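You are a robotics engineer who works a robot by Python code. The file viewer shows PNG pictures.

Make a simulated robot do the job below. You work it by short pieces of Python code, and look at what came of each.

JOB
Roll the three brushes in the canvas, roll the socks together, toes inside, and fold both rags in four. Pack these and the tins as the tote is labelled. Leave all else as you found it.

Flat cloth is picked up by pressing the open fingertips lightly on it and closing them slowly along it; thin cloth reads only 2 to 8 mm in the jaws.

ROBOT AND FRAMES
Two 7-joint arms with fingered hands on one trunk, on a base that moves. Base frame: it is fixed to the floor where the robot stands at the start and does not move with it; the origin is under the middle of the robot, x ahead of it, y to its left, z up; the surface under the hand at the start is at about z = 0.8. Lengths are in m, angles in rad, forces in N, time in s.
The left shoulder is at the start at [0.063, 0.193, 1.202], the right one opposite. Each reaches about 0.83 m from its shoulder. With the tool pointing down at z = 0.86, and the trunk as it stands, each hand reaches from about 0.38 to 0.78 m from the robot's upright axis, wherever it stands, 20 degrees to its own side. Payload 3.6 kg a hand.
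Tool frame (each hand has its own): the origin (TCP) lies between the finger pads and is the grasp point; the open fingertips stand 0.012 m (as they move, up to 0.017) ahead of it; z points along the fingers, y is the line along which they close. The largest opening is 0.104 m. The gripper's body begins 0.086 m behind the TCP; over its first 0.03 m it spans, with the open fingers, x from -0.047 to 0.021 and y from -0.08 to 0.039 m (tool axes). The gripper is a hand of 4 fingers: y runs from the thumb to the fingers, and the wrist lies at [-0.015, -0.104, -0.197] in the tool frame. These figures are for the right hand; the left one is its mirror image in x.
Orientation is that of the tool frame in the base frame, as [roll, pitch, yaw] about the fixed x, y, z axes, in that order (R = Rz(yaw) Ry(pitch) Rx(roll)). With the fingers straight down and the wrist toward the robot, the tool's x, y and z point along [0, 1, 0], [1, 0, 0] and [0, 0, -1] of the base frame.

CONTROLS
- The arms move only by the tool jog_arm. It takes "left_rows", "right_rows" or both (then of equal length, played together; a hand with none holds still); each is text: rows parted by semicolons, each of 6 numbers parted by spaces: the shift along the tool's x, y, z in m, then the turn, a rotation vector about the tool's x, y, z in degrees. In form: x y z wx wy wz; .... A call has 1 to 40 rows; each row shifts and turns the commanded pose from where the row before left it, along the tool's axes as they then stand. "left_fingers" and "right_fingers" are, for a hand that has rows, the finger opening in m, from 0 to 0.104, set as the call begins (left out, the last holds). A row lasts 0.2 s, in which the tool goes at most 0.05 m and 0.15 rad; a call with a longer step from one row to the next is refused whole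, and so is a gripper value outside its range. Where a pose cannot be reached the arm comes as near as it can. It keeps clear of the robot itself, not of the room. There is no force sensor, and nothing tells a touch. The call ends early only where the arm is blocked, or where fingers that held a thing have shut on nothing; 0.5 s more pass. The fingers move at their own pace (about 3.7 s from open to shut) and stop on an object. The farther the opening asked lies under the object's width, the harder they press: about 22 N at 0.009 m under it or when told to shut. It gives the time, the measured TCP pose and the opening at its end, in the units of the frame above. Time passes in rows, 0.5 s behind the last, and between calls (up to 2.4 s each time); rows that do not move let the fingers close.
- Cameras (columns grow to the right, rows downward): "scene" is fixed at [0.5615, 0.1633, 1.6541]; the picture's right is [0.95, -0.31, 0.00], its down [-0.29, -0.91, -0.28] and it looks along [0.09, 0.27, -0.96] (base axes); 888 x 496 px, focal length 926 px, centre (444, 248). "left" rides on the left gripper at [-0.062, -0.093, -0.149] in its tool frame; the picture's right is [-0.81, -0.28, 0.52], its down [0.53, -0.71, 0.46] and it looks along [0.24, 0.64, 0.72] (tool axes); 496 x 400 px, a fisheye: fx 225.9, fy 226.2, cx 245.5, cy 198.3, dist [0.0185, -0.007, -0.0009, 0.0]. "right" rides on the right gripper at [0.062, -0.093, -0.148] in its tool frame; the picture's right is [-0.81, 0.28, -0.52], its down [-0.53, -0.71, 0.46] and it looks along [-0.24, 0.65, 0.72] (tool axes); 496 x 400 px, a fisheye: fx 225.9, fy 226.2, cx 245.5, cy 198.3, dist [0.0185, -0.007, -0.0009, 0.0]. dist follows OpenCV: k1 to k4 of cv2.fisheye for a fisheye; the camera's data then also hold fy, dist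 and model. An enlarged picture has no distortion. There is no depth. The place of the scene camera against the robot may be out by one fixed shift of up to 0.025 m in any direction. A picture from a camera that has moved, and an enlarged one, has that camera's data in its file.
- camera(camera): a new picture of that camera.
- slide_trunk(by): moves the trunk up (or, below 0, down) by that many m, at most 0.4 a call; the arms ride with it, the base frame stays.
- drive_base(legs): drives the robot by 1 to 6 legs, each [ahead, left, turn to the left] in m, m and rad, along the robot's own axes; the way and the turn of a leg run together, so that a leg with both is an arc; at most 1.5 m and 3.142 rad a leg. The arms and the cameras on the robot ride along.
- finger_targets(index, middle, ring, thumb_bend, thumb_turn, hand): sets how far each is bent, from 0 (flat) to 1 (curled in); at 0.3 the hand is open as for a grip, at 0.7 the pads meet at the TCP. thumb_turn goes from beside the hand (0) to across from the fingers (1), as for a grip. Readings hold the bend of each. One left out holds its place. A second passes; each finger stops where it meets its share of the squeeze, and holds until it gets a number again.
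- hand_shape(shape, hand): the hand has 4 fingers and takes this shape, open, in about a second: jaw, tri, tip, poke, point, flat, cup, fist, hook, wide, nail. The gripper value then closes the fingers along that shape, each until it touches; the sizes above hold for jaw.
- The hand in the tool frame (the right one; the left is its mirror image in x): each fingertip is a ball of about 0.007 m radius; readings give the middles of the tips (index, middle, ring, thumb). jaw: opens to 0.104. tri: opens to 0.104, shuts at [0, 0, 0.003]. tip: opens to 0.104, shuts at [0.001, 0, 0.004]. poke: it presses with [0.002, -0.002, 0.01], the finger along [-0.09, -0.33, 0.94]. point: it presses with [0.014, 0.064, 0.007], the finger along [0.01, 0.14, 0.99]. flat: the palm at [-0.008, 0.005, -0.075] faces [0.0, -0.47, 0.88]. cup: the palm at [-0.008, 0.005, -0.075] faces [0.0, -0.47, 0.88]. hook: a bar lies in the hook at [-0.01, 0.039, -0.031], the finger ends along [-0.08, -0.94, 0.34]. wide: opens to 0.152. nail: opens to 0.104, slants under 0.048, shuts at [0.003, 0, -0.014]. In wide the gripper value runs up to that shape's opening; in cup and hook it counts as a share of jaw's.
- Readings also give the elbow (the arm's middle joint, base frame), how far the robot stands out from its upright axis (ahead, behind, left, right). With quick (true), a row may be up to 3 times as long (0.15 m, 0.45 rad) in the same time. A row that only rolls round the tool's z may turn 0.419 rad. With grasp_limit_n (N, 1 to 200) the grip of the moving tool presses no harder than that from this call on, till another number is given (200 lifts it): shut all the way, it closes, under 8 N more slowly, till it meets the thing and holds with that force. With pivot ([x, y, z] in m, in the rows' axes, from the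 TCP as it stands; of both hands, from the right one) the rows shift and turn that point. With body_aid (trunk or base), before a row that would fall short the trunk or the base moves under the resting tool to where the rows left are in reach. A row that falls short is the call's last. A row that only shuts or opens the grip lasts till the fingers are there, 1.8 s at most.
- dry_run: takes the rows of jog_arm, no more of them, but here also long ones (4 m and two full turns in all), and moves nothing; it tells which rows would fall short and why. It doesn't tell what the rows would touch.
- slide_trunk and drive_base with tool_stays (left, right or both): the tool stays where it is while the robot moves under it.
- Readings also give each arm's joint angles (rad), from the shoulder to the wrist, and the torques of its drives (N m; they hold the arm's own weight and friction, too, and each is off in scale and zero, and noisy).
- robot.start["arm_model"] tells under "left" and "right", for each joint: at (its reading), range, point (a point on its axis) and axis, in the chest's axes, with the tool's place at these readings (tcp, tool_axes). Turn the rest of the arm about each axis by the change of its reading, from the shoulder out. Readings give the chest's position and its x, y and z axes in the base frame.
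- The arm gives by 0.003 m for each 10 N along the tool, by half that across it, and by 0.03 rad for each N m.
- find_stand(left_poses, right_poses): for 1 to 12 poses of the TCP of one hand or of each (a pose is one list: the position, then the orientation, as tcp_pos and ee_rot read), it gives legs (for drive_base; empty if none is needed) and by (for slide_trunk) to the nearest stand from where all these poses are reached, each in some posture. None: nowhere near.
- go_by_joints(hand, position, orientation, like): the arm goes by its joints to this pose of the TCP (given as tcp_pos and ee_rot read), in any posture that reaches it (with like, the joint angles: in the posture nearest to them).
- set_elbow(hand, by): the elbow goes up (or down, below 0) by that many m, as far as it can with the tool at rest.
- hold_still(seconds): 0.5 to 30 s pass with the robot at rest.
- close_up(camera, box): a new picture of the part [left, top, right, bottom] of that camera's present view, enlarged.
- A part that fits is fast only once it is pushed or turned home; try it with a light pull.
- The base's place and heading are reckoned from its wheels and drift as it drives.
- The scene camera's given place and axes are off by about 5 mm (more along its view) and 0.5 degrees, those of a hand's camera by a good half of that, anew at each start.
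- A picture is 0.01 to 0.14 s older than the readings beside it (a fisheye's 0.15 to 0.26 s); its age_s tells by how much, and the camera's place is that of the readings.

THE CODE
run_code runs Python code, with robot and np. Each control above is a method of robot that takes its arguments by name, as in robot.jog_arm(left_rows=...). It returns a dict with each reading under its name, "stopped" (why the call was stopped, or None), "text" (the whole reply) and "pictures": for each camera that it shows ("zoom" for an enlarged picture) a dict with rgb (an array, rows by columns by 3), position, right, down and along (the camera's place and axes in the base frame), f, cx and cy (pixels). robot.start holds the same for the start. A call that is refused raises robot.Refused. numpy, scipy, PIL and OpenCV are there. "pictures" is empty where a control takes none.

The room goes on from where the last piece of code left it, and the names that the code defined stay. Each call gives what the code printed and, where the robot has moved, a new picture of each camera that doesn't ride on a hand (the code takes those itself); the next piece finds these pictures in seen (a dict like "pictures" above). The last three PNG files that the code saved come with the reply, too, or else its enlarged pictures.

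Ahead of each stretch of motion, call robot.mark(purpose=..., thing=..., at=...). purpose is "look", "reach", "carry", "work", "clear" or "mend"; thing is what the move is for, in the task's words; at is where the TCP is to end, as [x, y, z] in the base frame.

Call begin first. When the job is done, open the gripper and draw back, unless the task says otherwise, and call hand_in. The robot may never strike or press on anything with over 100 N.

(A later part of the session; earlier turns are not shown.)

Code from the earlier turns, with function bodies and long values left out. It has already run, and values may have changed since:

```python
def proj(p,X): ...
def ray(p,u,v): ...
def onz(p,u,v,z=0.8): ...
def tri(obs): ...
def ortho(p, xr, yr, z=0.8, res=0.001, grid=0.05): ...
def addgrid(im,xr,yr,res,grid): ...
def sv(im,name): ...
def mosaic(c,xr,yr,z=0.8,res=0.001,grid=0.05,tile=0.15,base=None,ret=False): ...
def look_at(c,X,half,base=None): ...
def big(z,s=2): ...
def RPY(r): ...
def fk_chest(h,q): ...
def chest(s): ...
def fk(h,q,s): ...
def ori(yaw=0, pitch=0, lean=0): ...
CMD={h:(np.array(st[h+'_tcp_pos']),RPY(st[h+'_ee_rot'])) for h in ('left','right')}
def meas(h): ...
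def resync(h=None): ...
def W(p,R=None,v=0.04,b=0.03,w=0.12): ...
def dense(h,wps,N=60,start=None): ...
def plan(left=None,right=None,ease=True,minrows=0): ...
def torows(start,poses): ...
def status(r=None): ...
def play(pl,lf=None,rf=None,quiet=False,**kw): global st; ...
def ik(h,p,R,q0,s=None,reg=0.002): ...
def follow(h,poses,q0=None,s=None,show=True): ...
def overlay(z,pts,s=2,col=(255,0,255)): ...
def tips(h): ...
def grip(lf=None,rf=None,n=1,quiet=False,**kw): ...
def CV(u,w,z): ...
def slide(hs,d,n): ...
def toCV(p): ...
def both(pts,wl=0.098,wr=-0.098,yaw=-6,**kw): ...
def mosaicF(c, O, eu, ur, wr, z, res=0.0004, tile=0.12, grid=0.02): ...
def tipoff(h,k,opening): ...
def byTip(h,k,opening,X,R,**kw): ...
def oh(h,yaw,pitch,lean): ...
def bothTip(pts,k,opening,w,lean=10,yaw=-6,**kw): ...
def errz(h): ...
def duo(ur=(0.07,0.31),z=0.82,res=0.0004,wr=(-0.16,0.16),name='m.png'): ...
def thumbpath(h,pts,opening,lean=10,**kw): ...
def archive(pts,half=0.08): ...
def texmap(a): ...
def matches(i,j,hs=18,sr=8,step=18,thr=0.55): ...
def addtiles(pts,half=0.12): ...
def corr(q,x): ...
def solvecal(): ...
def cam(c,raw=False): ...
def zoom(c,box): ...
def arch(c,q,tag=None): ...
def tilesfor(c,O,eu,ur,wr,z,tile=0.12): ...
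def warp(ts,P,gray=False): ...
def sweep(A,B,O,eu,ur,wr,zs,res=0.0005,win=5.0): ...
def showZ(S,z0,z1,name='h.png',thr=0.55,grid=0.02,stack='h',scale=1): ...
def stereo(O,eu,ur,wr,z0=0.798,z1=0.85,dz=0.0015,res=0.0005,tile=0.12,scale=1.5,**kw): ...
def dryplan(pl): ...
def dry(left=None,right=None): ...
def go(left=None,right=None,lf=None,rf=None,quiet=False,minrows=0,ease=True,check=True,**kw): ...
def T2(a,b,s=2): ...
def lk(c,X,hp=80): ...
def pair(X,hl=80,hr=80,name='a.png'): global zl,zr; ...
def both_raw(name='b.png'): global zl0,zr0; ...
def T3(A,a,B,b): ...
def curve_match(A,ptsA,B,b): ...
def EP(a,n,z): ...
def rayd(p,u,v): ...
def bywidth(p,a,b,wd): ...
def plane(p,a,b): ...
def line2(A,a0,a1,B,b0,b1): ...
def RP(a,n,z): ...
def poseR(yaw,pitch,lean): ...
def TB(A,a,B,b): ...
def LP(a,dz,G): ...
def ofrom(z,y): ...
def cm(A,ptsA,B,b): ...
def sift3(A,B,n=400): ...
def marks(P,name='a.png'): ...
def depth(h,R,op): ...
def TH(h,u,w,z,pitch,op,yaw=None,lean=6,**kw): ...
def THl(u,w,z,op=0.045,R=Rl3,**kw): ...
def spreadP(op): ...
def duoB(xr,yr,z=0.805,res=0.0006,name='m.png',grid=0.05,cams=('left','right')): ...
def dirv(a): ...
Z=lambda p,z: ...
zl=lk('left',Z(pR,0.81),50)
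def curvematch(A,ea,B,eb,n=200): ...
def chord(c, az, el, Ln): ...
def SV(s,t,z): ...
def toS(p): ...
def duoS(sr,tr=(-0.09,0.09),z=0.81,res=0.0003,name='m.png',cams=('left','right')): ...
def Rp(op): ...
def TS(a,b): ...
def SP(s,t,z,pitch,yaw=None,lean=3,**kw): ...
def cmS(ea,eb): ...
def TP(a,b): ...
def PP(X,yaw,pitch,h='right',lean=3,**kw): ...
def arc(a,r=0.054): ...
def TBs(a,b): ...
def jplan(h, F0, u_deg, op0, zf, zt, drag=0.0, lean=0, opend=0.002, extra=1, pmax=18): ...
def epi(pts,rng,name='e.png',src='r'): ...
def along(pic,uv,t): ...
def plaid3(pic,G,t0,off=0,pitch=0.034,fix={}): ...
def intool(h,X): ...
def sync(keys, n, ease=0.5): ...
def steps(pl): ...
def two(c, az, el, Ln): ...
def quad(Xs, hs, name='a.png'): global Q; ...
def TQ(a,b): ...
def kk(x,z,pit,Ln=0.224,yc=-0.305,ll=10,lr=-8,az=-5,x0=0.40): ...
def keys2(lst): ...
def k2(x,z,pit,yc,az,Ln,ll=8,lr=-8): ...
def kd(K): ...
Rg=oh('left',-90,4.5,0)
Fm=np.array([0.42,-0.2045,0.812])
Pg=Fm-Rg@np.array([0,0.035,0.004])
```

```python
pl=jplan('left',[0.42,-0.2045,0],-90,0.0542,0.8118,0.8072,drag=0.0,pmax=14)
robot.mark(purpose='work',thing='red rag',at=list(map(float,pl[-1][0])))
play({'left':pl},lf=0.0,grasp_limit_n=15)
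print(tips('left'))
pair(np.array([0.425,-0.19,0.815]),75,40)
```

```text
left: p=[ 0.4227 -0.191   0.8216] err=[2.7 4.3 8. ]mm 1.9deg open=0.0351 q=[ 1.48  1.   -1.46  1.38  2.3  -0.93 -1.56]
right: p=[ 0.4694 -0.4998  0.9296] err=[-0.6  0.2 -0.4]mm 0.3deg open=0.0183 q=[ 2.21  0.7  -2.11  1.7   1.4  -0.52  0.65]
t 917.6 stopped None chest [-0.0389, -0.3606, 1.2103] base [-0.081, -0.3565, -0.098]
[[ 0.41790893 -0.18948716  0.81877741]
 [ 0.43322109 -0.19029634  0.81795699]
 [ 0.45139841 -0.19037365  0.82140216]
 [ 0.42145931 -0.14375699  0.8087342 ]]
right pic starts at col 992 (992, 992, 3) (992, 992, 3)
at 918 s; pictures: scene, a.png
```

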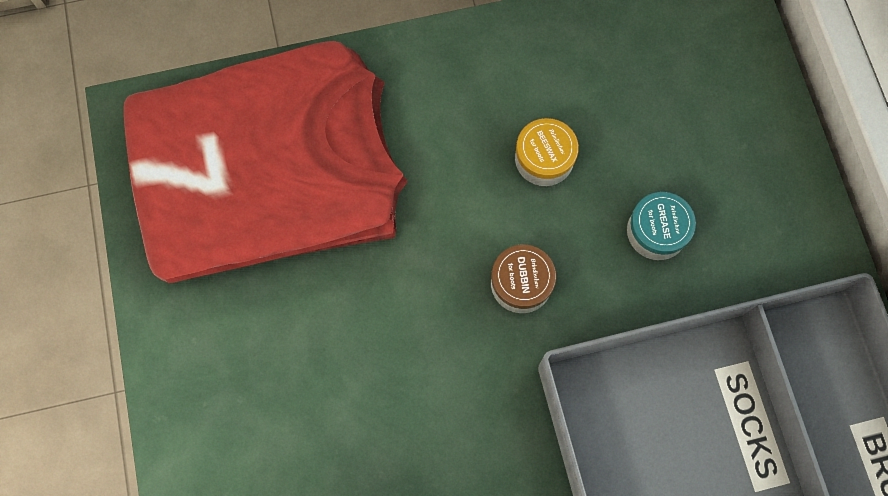

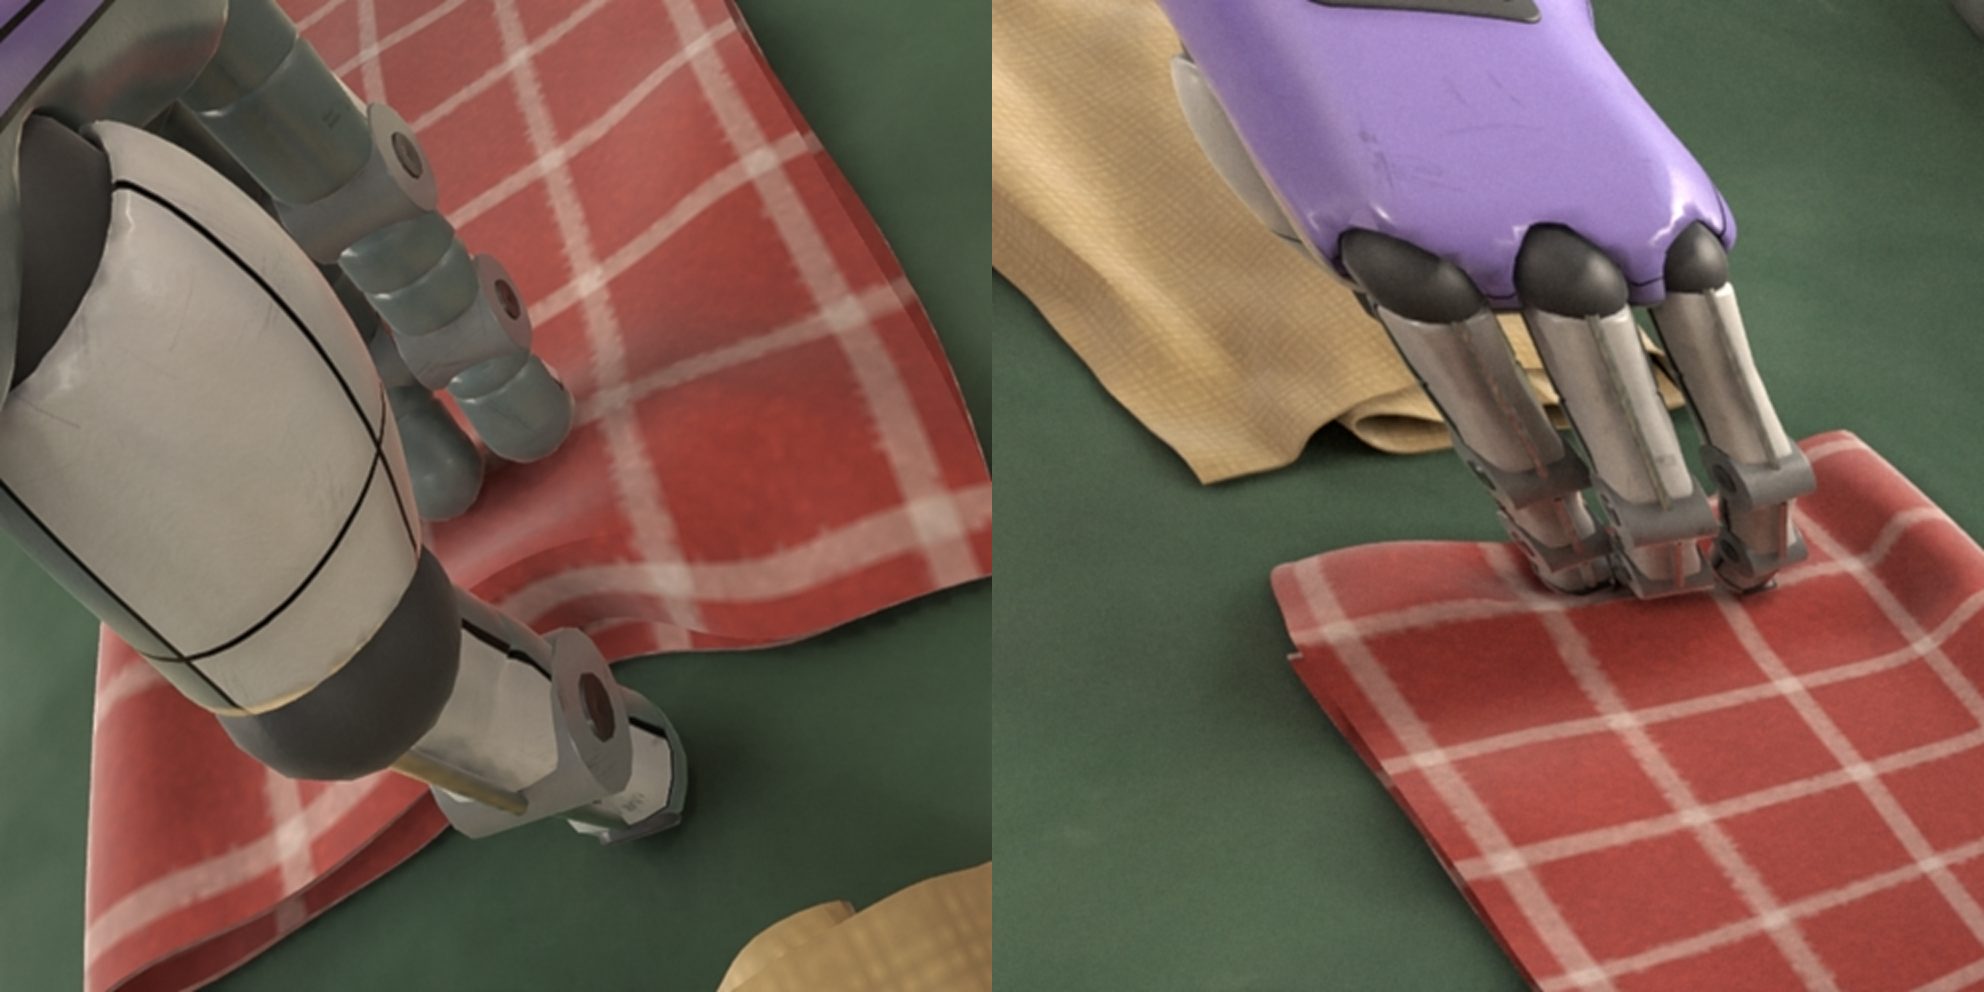

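```python
Rg=oh('left',-90,3.5,0)
D=0.066
Pg=np.array([0.42,-0.142,0.8105])+Rg@np.array([0,D/2,-0.003])
robot.mark(purpose='mend',thing='red rag',at=list(map(float,Pg)))
go(left=[W(Pg+[0,-0.002,0.005],Rg,v=0.008),W(Pg,Rg,v=0.003)],lf=D-0.015,minrows=6)
print(tips('left'))
pair(np.array([0.425,-0.175,0.81]),75,35)
```

```text
left: p=[ 0.4211 -0.1751  0.8159] err=[ 1.1 -0.3  0.4]mm 0.3deg open=0.0519 q=[ 1.55  1.   -1.53  1.43  2.12 -0.92 -1.39]
right: p=[ 0.4705 -0.5     0.9294] err=[ 0.5  0.  -0.6]mm 0.2deg open=0.0183 q=[ 2.21  0.7  -2.11  1.7   1.4  -0.52  0.65]
t 919.9 stopped None chest [-0.0376, -0.3608, 1.2102] base [-0.081, -0.3565, -0.098]
[[ 0.41476918 -0.20895284  0.81498005]
 [ 0.43246946 -0.20896282  0.81338308]
 [ 0.44786395 -0.20782267  0.81762569]
 [ 0.4212279  -0.14068017  0.81027072]]
right pic starts at col 992 (992, 992, 3) (992, 992, 3)
at 920 s; pictures: scene, a.png
```

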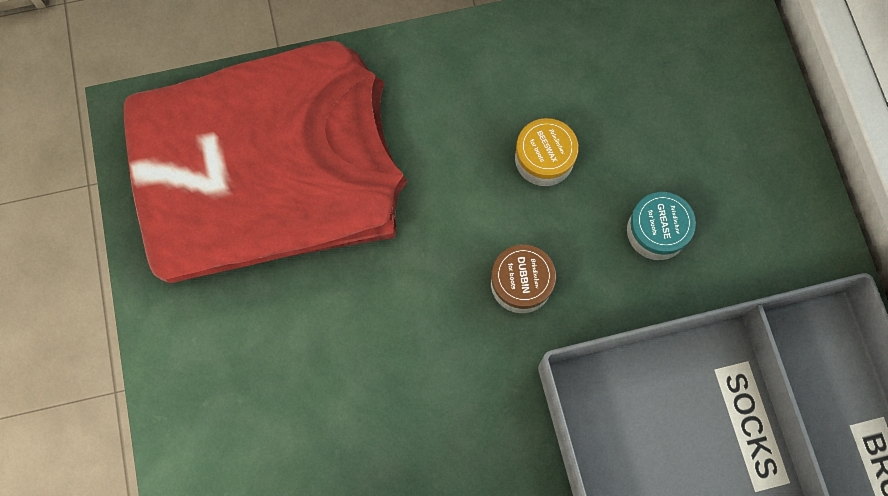

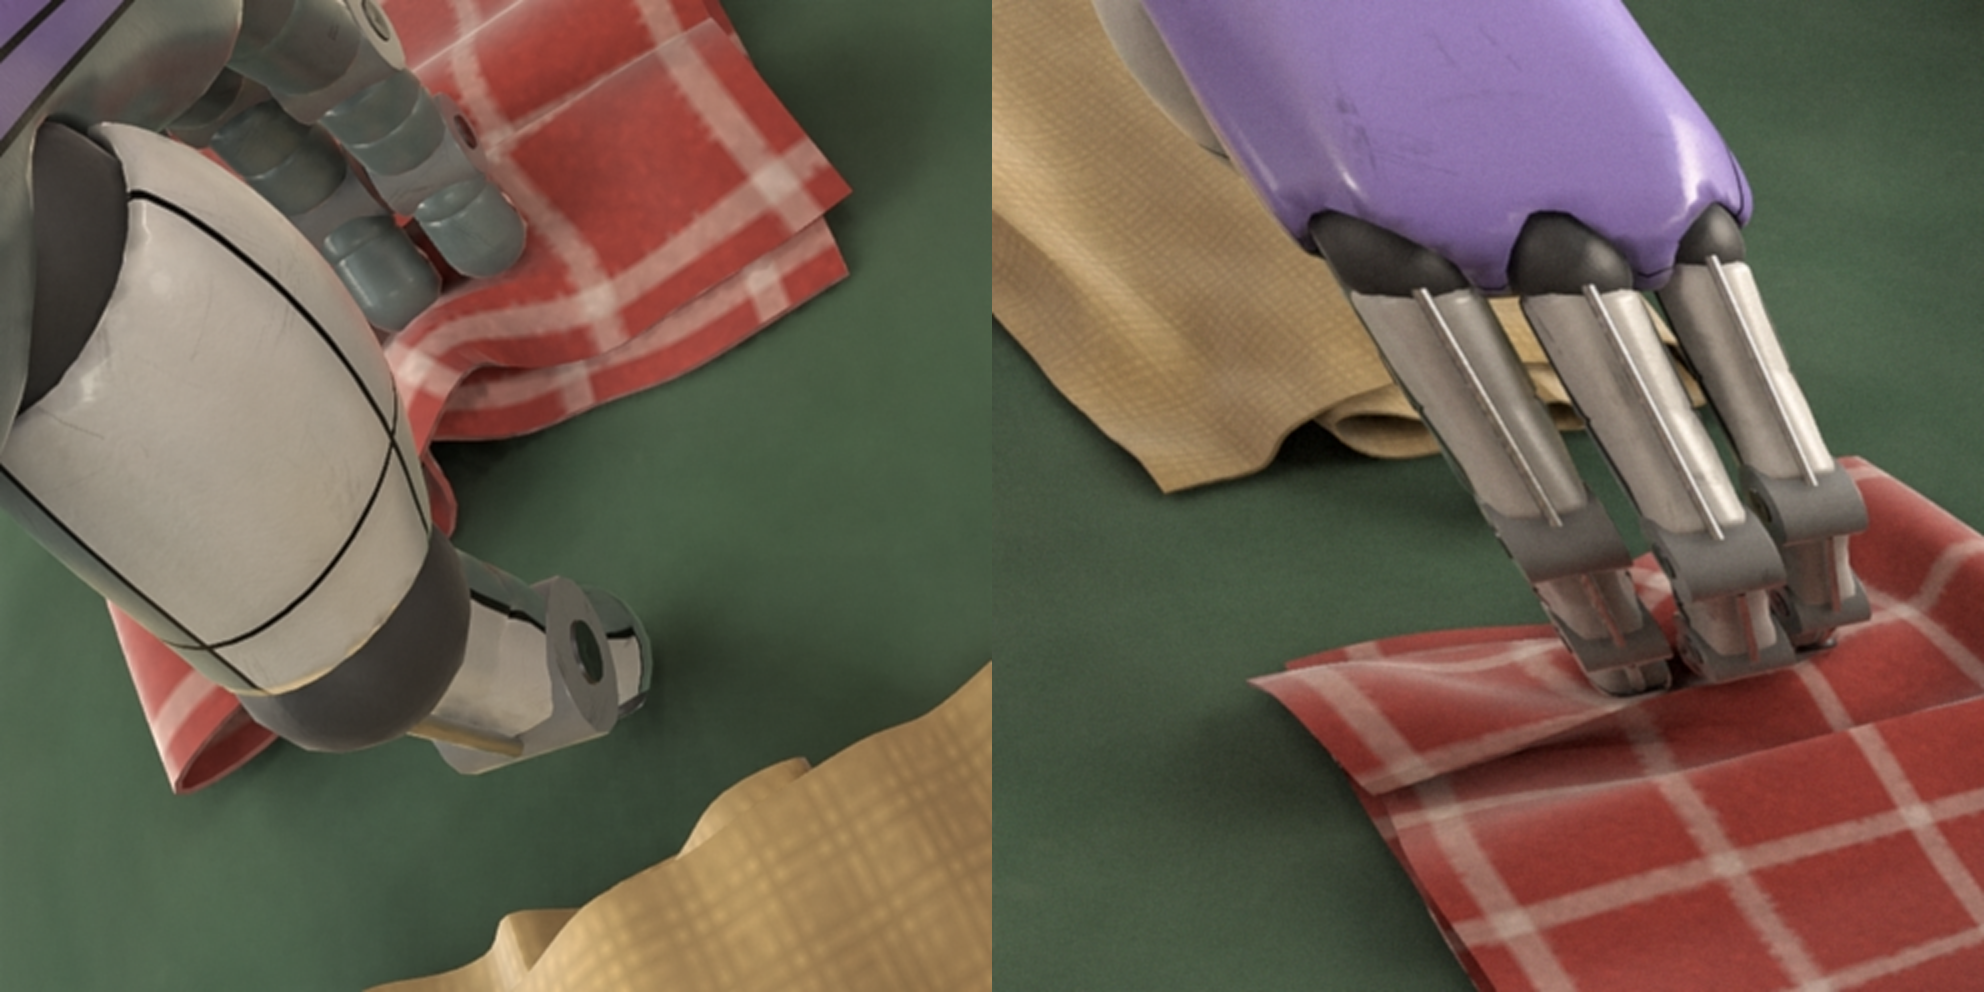

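```python
for nm,a,b in [('top corner',(851,190),(1248,680)),('bot corner',(848,272),(1287,663)),('00',(775,185),(1325,690)),('01',(598,303),(1545,662)),('02',(405,372),(1662,582)),('tube',(178,793),(1850,458))]:
    print(nm,TBs(a,b))
for uv in [(578,412),(510,437),(440,440),(432,455),(455,510)]:
    print(uv,[onz(zl,uv[0]/2,uv[1]/2,z).round(4).tolist() for z in (0.803,0.81,0.815)])
for uv in [(612,352),(530,368),(470,370),(445,400)]:
    print('top',uv,[onz(zl,uv[0]/2,uv[1]/2,z).round(4).tolist() for z in (0.808,0.815,0.82)])
pair(np.array([0.435,-0.185,0.81]),30,20)
```

```text
top corner (array([ 0.3638, -0.1851,  0.8076]), array([0.0003, 0.0003]))
bot corner (array([ 0.3701, -0.177 ,  0.8028]), array([0.0004, 0.0004]))
00 (array([ 0.3724, -0.1921,  0.8084]), array([0.0003, 0.0003]))
01 (array([ 0.4051, -0.1926,  0.8057]), array([0.0008, 0.0008]))
02 (array([ 0.4315, -0.1897,  0.819 ]), array([0.0005, 0.0005]))
tube (array([ 0.4859, -0.1508,  0.8131]), array([0.0003, 0.0003]))
(578, 412) [[0.4141, -0.1792, 0.803], [0.4116, -0.1745, 0.81], [0.4097, -0.1712, 0.815]]
(510, 437) [[0.4258, -0.1814, 0.803], [0.4227, -0.1766, 0.81], [0.4205, -0.1732, 0.815]]
(440, 440) [[0.4374, -0.1875, 0.803], [0.4338, -0.1825, 0.81], [0.4313, -0.1789, 0.815]]
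(432, 455) [[0.4394, -0.1859, 0.803], [0.4358, -0.1809, 0.81], [0.4331, -0.1773, 0.815]]
(455, 510) [[0.4379, -0.1751, 0.803], [0.4343, -0.1706, 0.81], [0.4317, -0.1674, 0.815]]
top (612, 352) [[0.4043, -0.1818, 0.808], [0.4021, -0.1768, 0.815], [0.4006, -0.1733, 0.82]]
top (530, 368) [[0.4172, -0.1869, 0.808], [0.4145, -0.1817, 0.815], [0.4125, -0.178, 0.82]]
top (470, 370) [[0.4269, -0.1924, 0.808], [0.4236, -0.187, 0.815], [0.4214, -0.1831, 0.82]]
top (445, 400) [[0.4323, -0.1899, 0.808], [0.4289, -0.1846, 0.815], [0.4264, -0.1808, 0.82]]
right pic starts at col 992 (992, 992, 3) (992, 992, 3)
at 920 s; pictures: a.png
```

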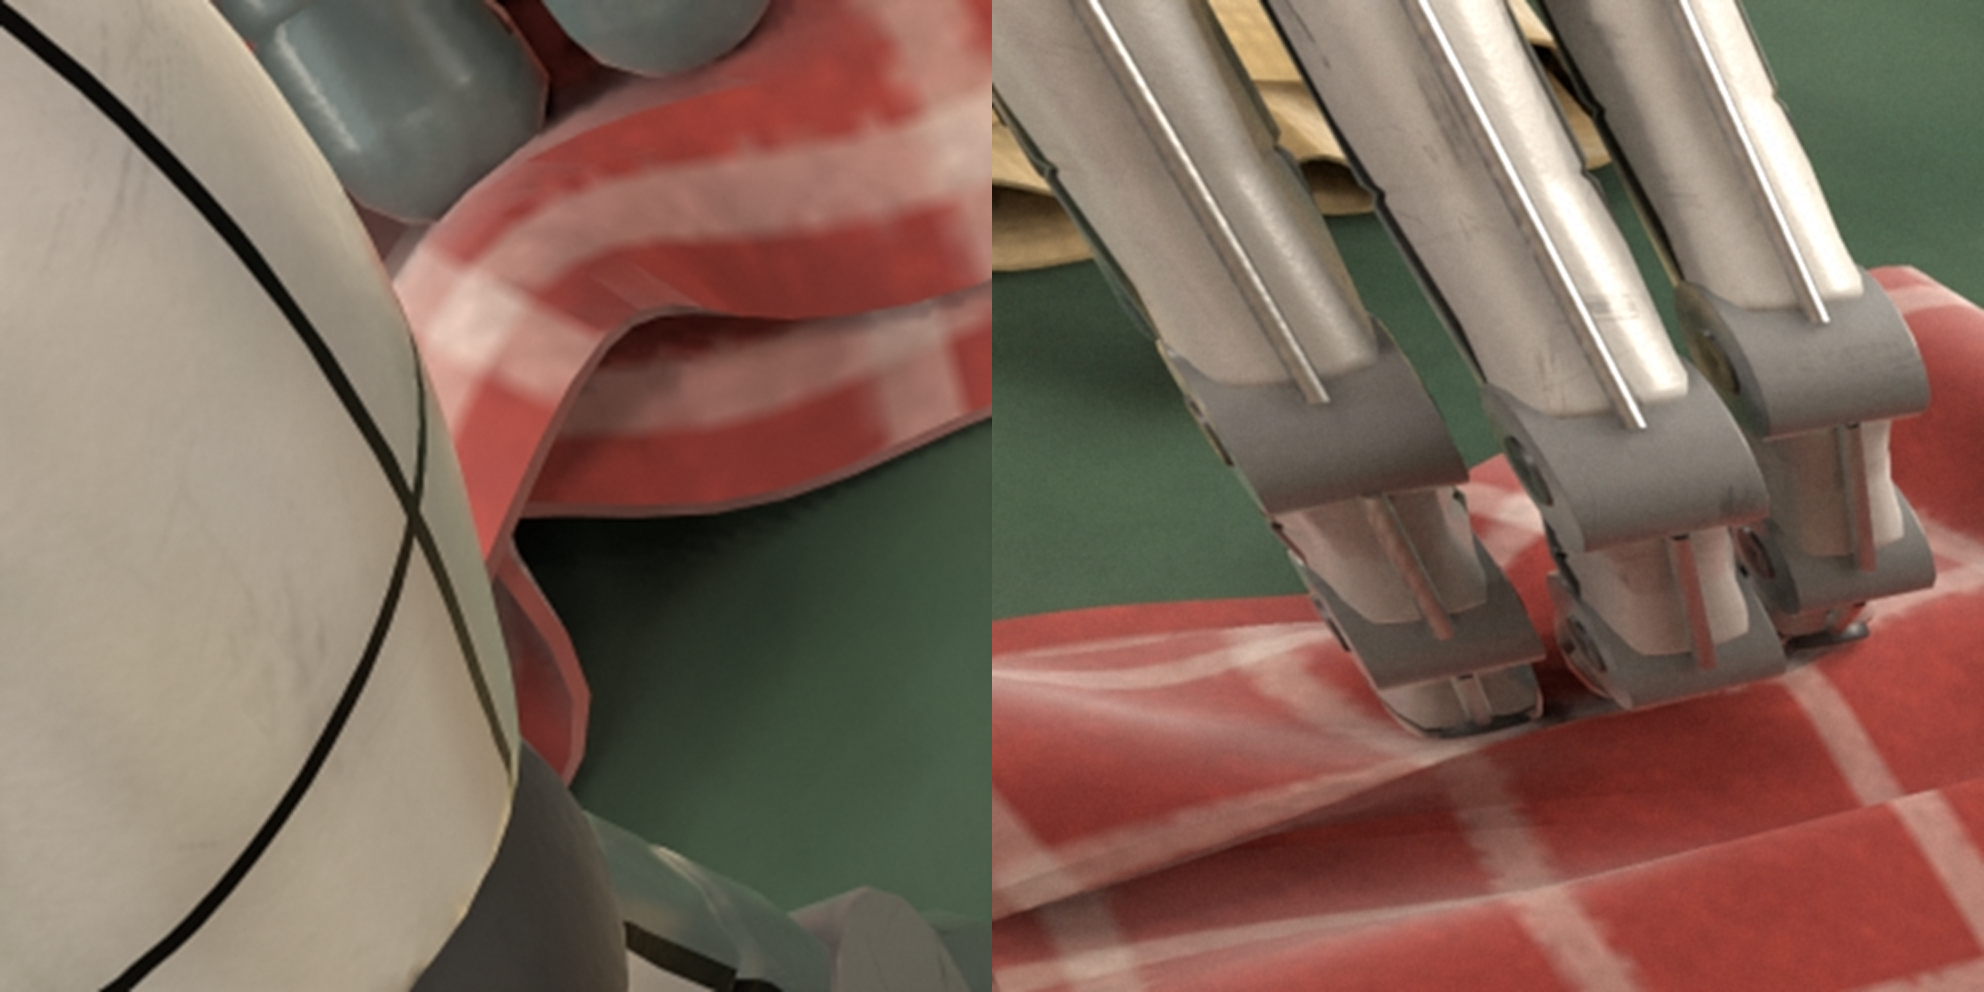

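```python
pl=[];n=10;op0=0.0519
F=np.array([0.4205,-0.2085,0.8137])
for i in range(1,n+1):
    op=max(0.003,op0-0.0056*i); D=op+0.015
    yaw=-90-14*min(1,i/4)
    p=min(12,np.degrees(np.arcsin((0.8137-0.8102+0.0013)/D)))
    R=oh('left',yaw,p,0)
    pl.append((F-R@np.array([0,D/2,0.004]),R))
pl+=[pl[-1]]
print(dryplan({'left':pl}))
robot.mark(purpose='work',thing='red rag',at=list(map(float,pl[-1][0])))
play({'left':pl},lf=0.0,grasp_limit_n=15)
print(tips('left'))
pair(np.array([0.425,-0.195,0.815]),60,35)
```

```text
True
left: p=[ 0.4238 -0.1998  0.8173] err=[ 1.  -0.6  1.6]mm 0.3deg open=0.0 q=[ 1.51  0.86 -1.47  1.19  2.29 -1.18 -1.74]
right: p=[ 0.4703 -0.5001  0.9292] err=[ 0.3 -0.1 -0.8]mm 0.2deg open=0.0183 q=[ 2.2   0.7  -2.11  1.7   1.4  -0.52  0.65]
t 922.5 stopped None chest [-0.0381, -0.3609, 1.2113] base [-0.081, -0.3565, -0.098]
[[ 0.41551277 -0.20539027  0.8140426 ]
 [ 0.43406795 -0.20665083  0.81272122]
 [ 0.45006318 -0.2061046   0.8157452 ]
 [ 0.42583045 -0.19098887  0.81077533]]
right pic starts at col 992 (992, 992, 3) (992, 992, 3)
at 923 s; pictures: scene, a.png
```

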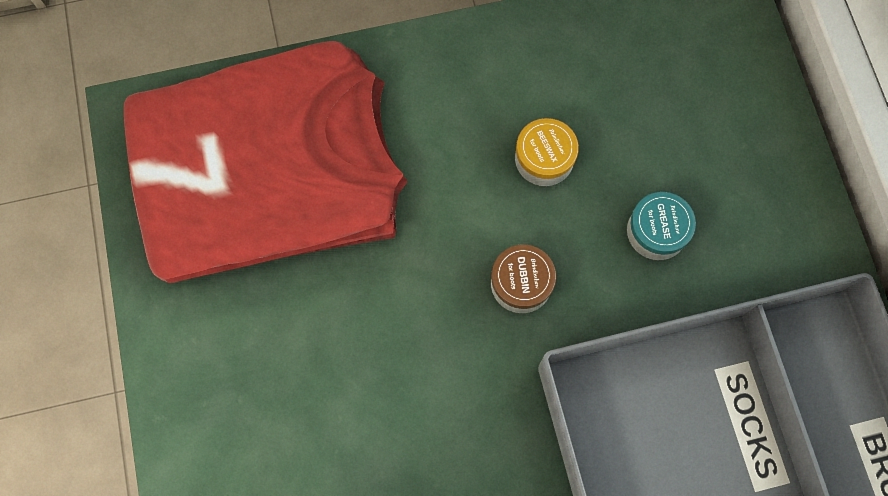

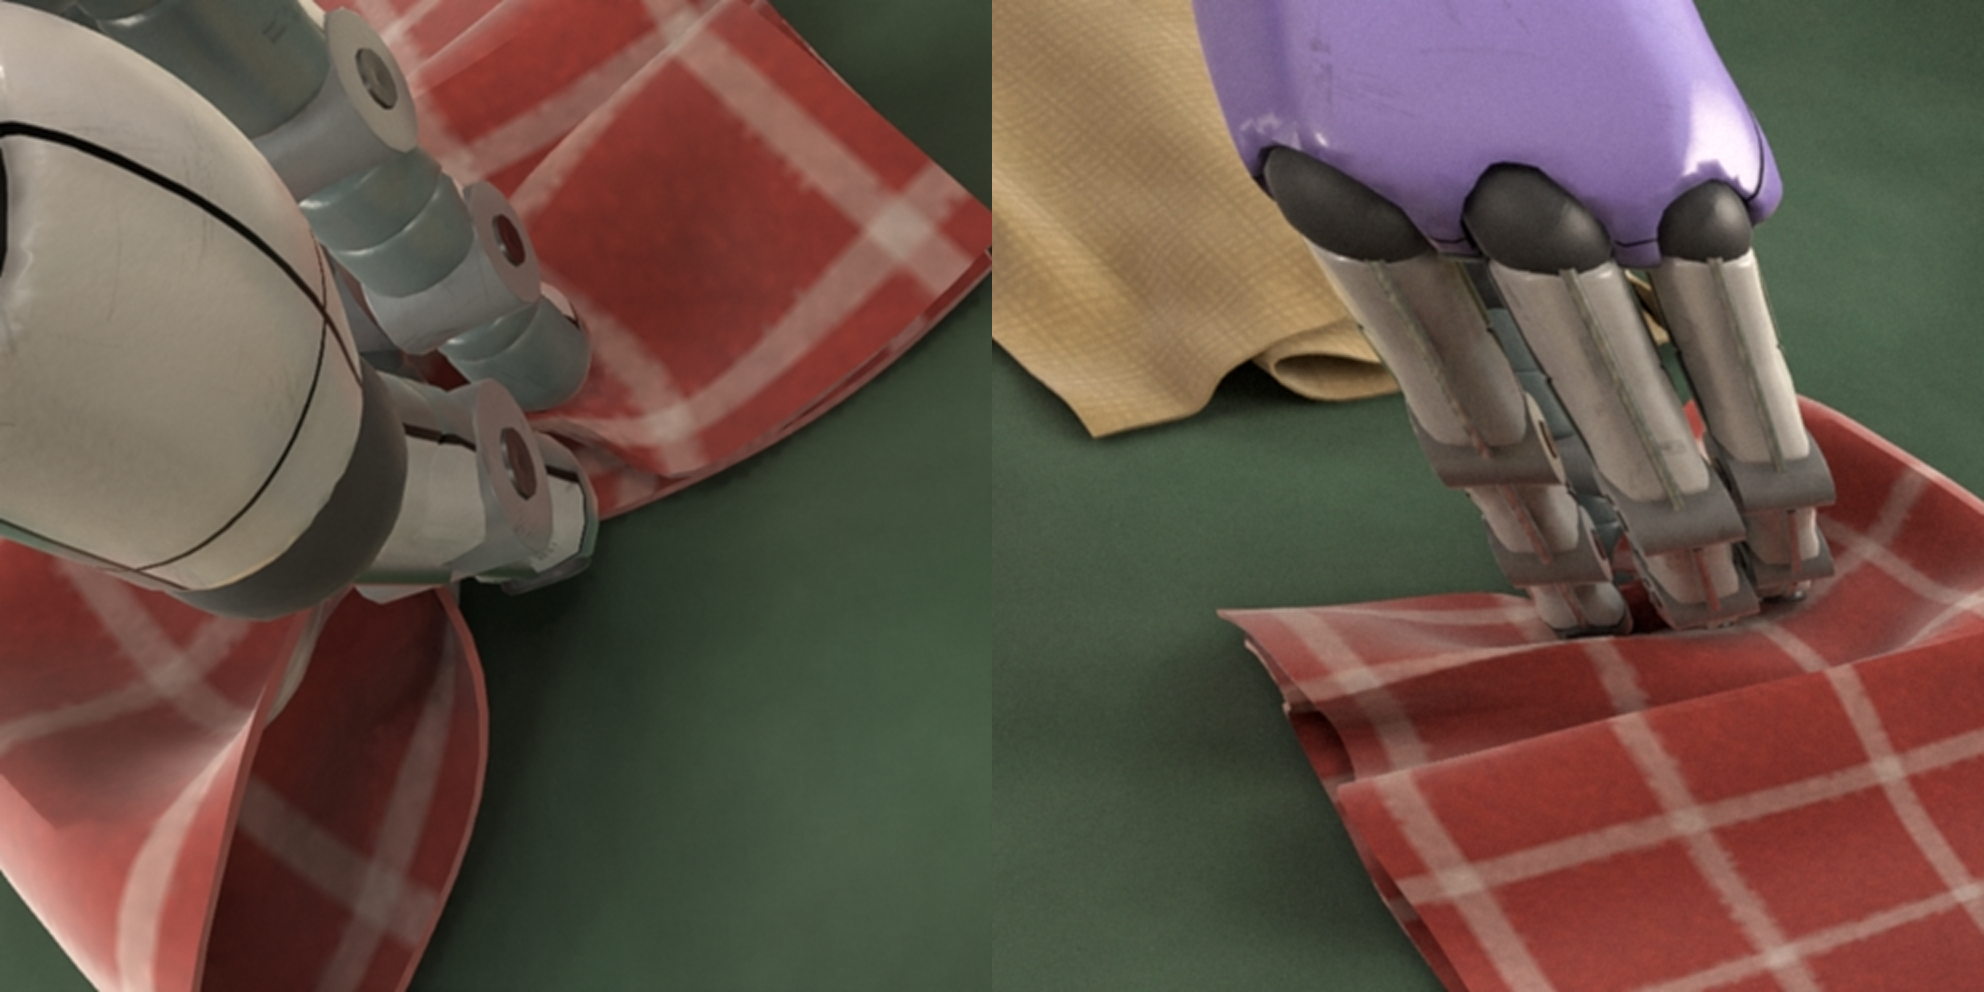

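```python
p,R=CMD['left']
robot.mark(purpose='work',thing='red rag',at=list(map(float,p+[0,0.005,0.04])))
try: go(left=[W(p+[0,0.005,0.04],oh('left',-95,8,0),v=0.012)])
except Exception as e: print(e)
pair(np.array([0.425,-0.195,0.835]),80,45)
```

```text
left: p=[ 0.4237 -0.1949  0.856 ] err=[ 0.9 -0.7  0.3]mm 0.1deg open=0.0 q=[ 1.62  0.99 -1.52  1.43  2.22 -1.02 -1.46]
right: p=[ 0.4705 -0.4999  0.9293] err=[ 0.5  0.1 -0.7]mm 0.3deg open=0.0183 q=[ 2.21  0.7  -2.11  1.7   1.4  -0.52  0.65]
t 924.5 stopped None chest [-0.0376, -0.3608, 1.2102] base [-0.081, -0.3565, -0.098]
right pic starts at col 992 (992, 992, 3) (992, 992, 3)
at 924 s; pictures: scene, a.png
```

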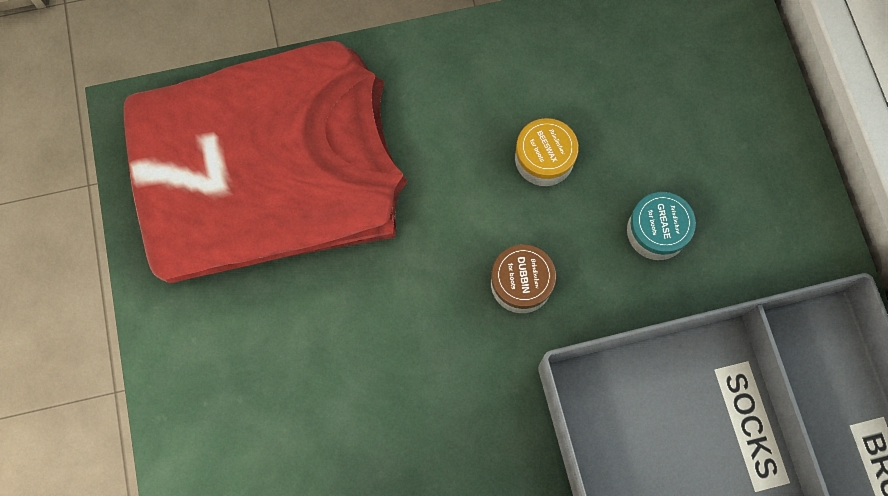

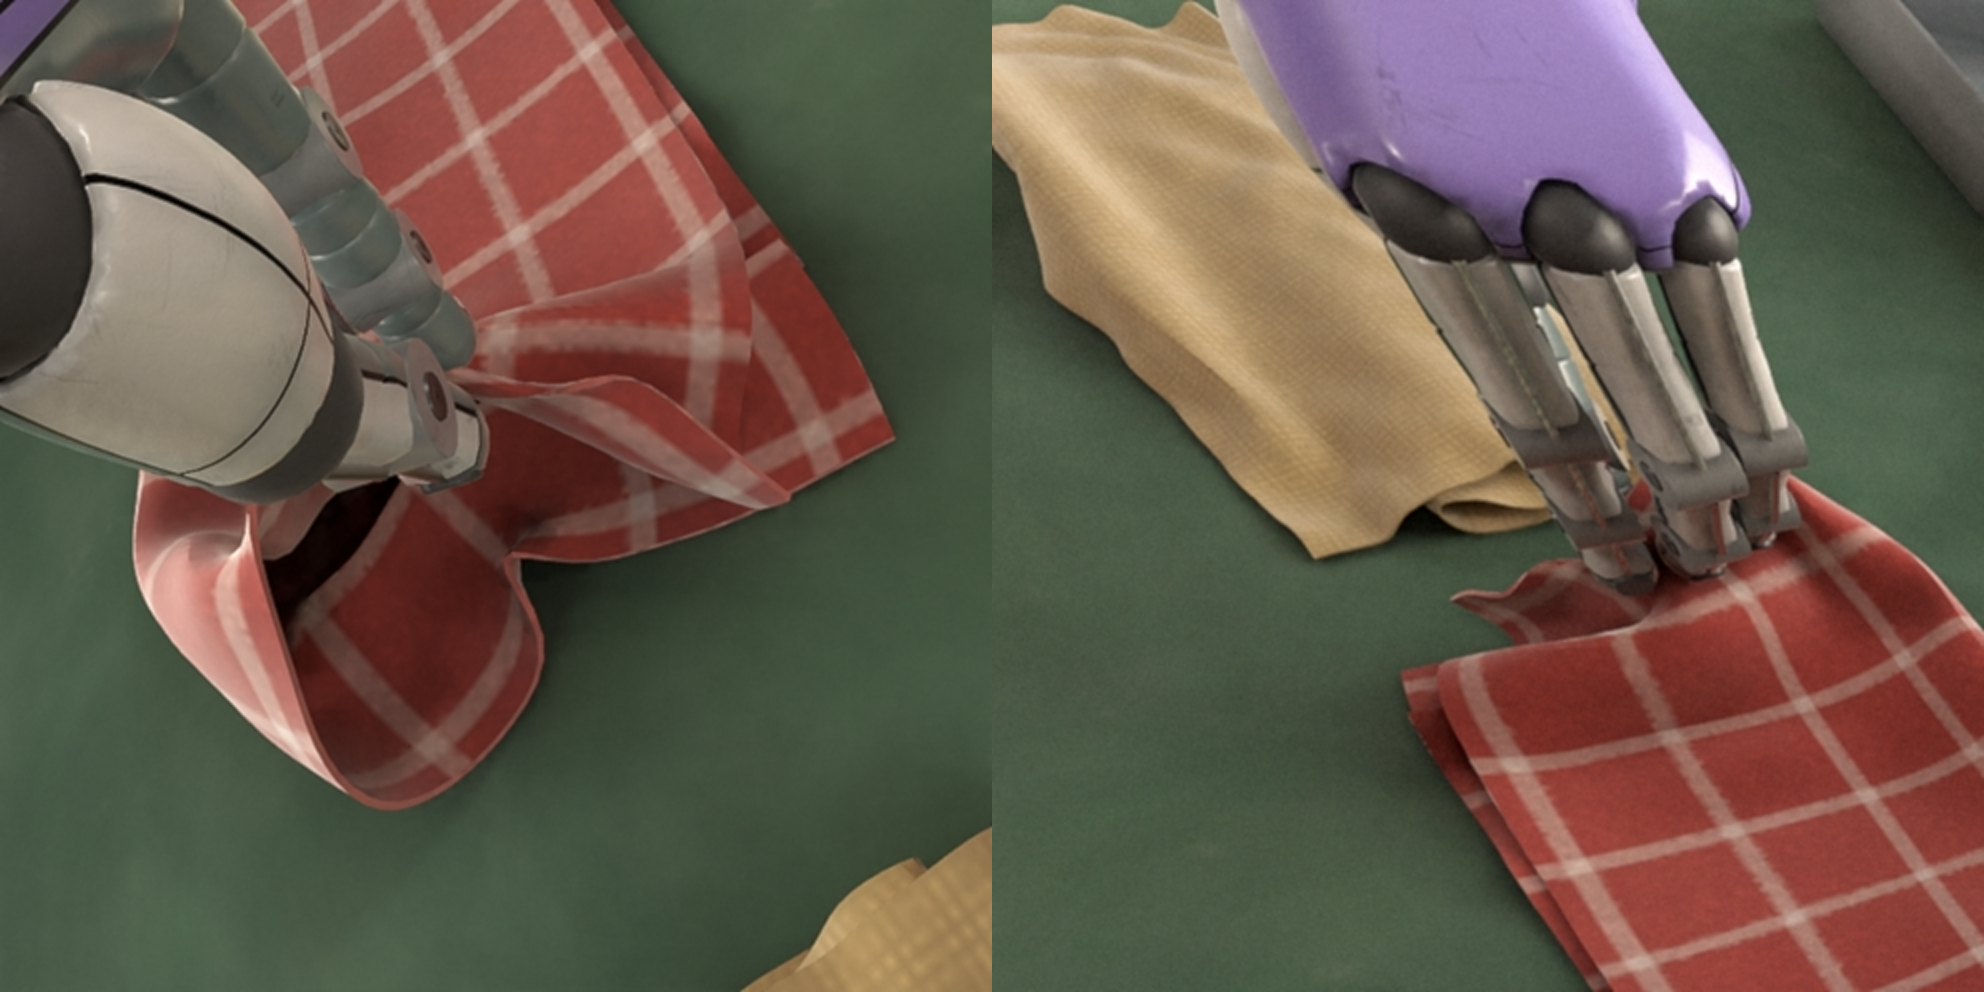

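```python
w=PP([0.428,-0.163,0.823],-92,22,h='left',lean=0,v=0.012)
robot.mark(purpose='mend',thing='red rag',at=list(map(float,w['p'])))
try:
    go(left=[w],quiet=True); grip(lf=0.016,quiet=True)
except Exception as e: print(e)
robot.mark(purpose='reach',thing='red rag',at=[0.425,-0.27,0.89])
go(left=[W(w['p']+[0,0.012,0.006],w['R'],v=0.012),W([0.428,-0.16,0.87],oh('left',-91,12,0)),W([0.425,-0.265,0.89],oh('left',-91,2,0))],lf=0.016)
both_raw()
duoB((0.32,0.56),(-0.47,-0.11),0.805,0.0004,grid=0.02)
```

```text
left: p=[ 0.4256 -0.2657  0.8894] err=[ 0.6 -0.7 -0.6]mm 0.2deg open=0.0187 q=[ 1.76  0.9  -1.6   1.61  1.98 -0.92 -1.01]
right: p=[ 0.4705 -0.4999  0.9291] err=[ 0.5  0.1 -0.9]mm 0.3deg open=0.0183 q=[ 2.21  0.7  -2.11  1.7   1.4  -0.52  0.65]
t 928.8 stopped None chest [-0.0377, -0.3608, 1.2107] base [-0.081, -0.3565, -0.098]
at 929 s; pictures: scene, b.png, m.png
```

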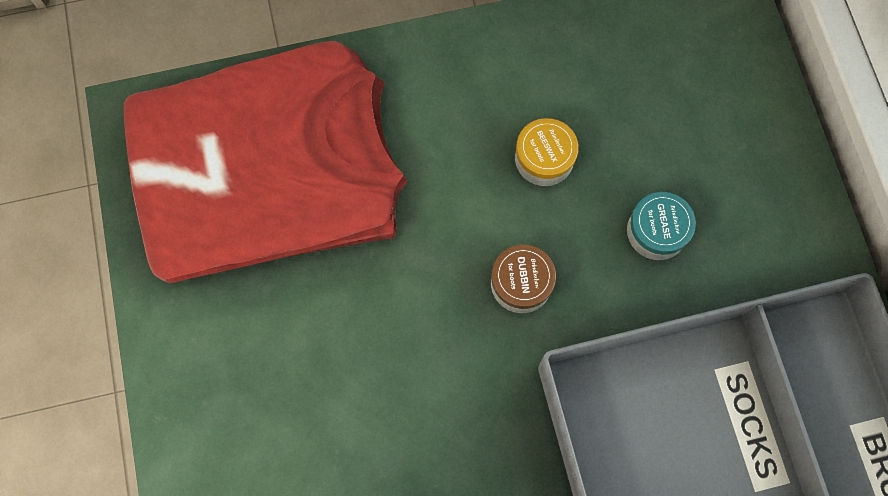

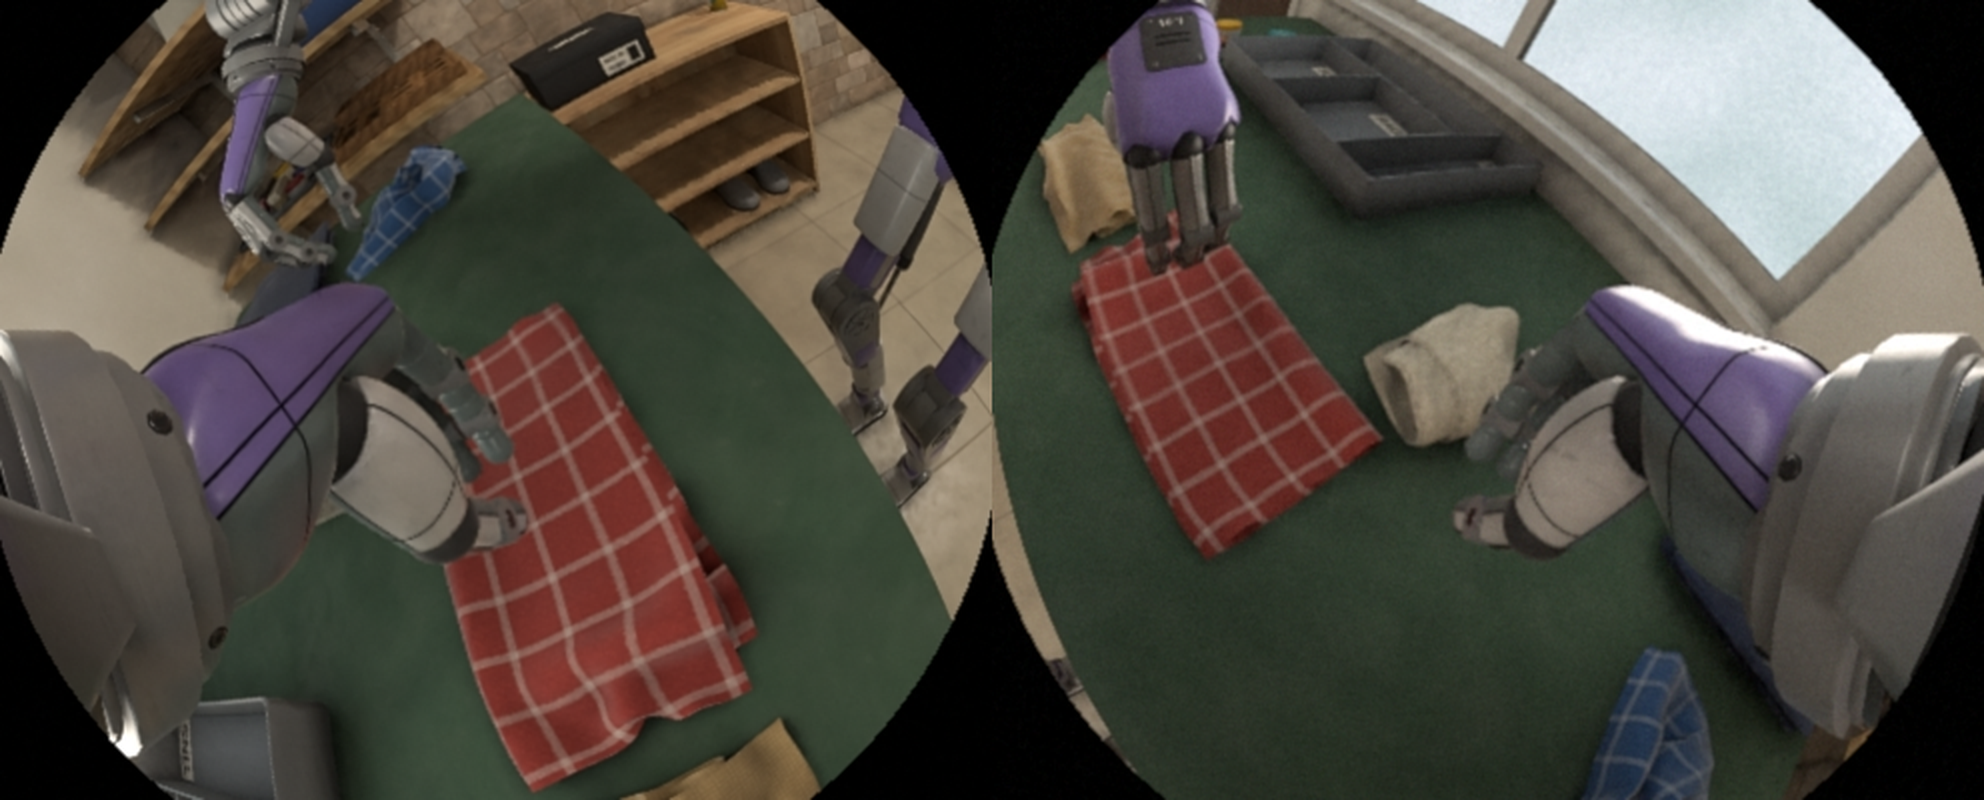

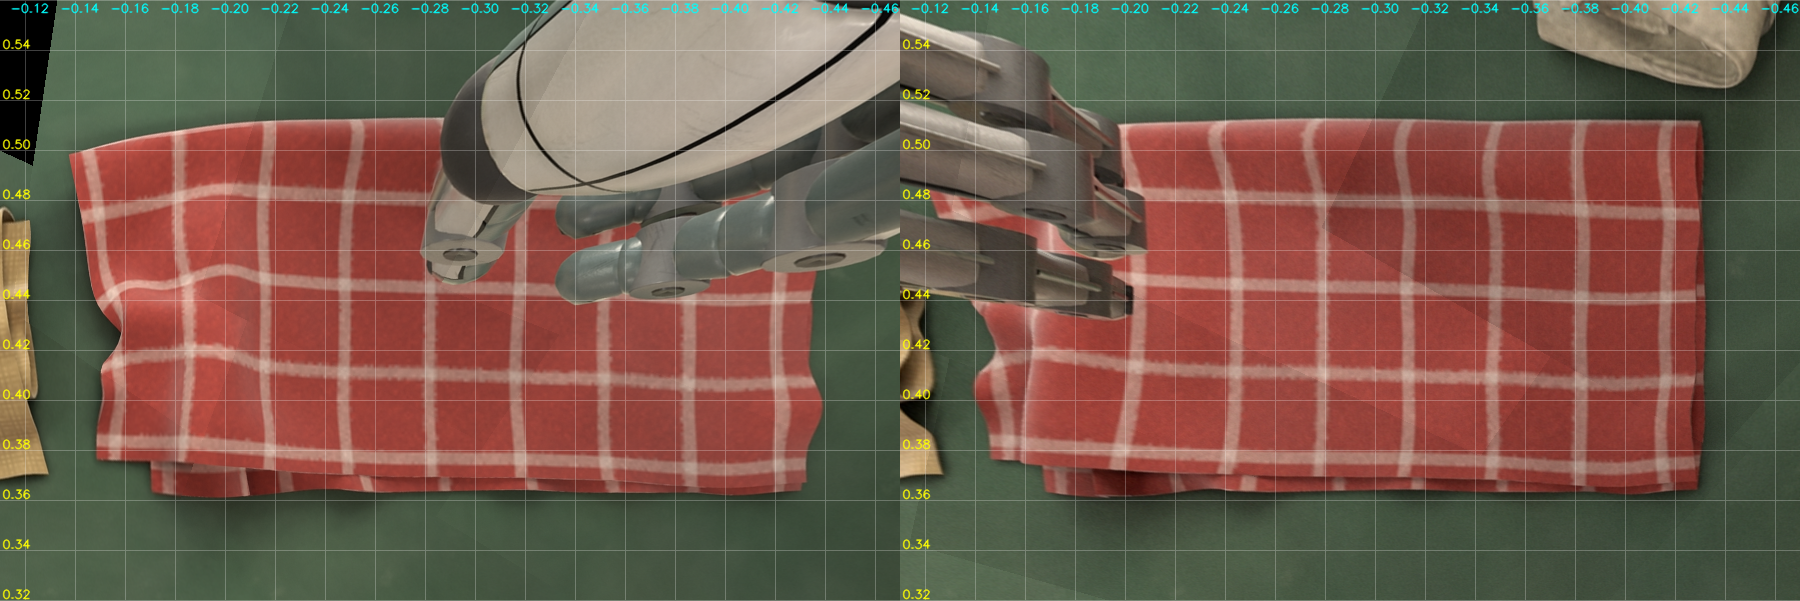

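```python
Rg=oh('left',-90.5,1,0)
Pg=np.array([0.428,-0.285,0.8162])
robot.mark(purpose='reach',thing='red rag',at=list(map(float,Pg)))
go(left=[W(Pg+[0,0,0.02],Rg,v=0.02),W(Pg,Rg,v=0.006)],lf=0.06)
print(tips('left'))
pair(np.array([0.43,-0.285,0.81]),75,55)
```

```text
left: p=[ 0.4288 -0.2851  0.8157] err=[ 0.8 -0.1 -0.5]mm 0.3deg open=0.0588 q=[ 1.64  0.78 -1.63  1.47  1.94 -0.8  -1.08]
right: p=[ 0.4705 -0.5     0.9291] err=[ 0.5  0.  -0.9]mm 0.3deg open=0.0183 q=[ 2.2   0.7  -2.11  1.7   1.4  -0.52  0.65]
t 930.7 stopped None chest [-0.0379, -0.3607, 1.2115] base [-0.081, -0.3565, -0.098]
[[ 0.42275629 -0.32133533  0.81232889]
 [ 0.44014377 -0.32294647  0.81291186]
 [ 0.45703625 -0.32248862  0.81665147]
 [ 0.42847629 -0.24695226  0.81261212]]
right pic starts at col 992 (992, 992, 3) (992, 992, 3)
at 931 s; pictures: scene, a.png
```

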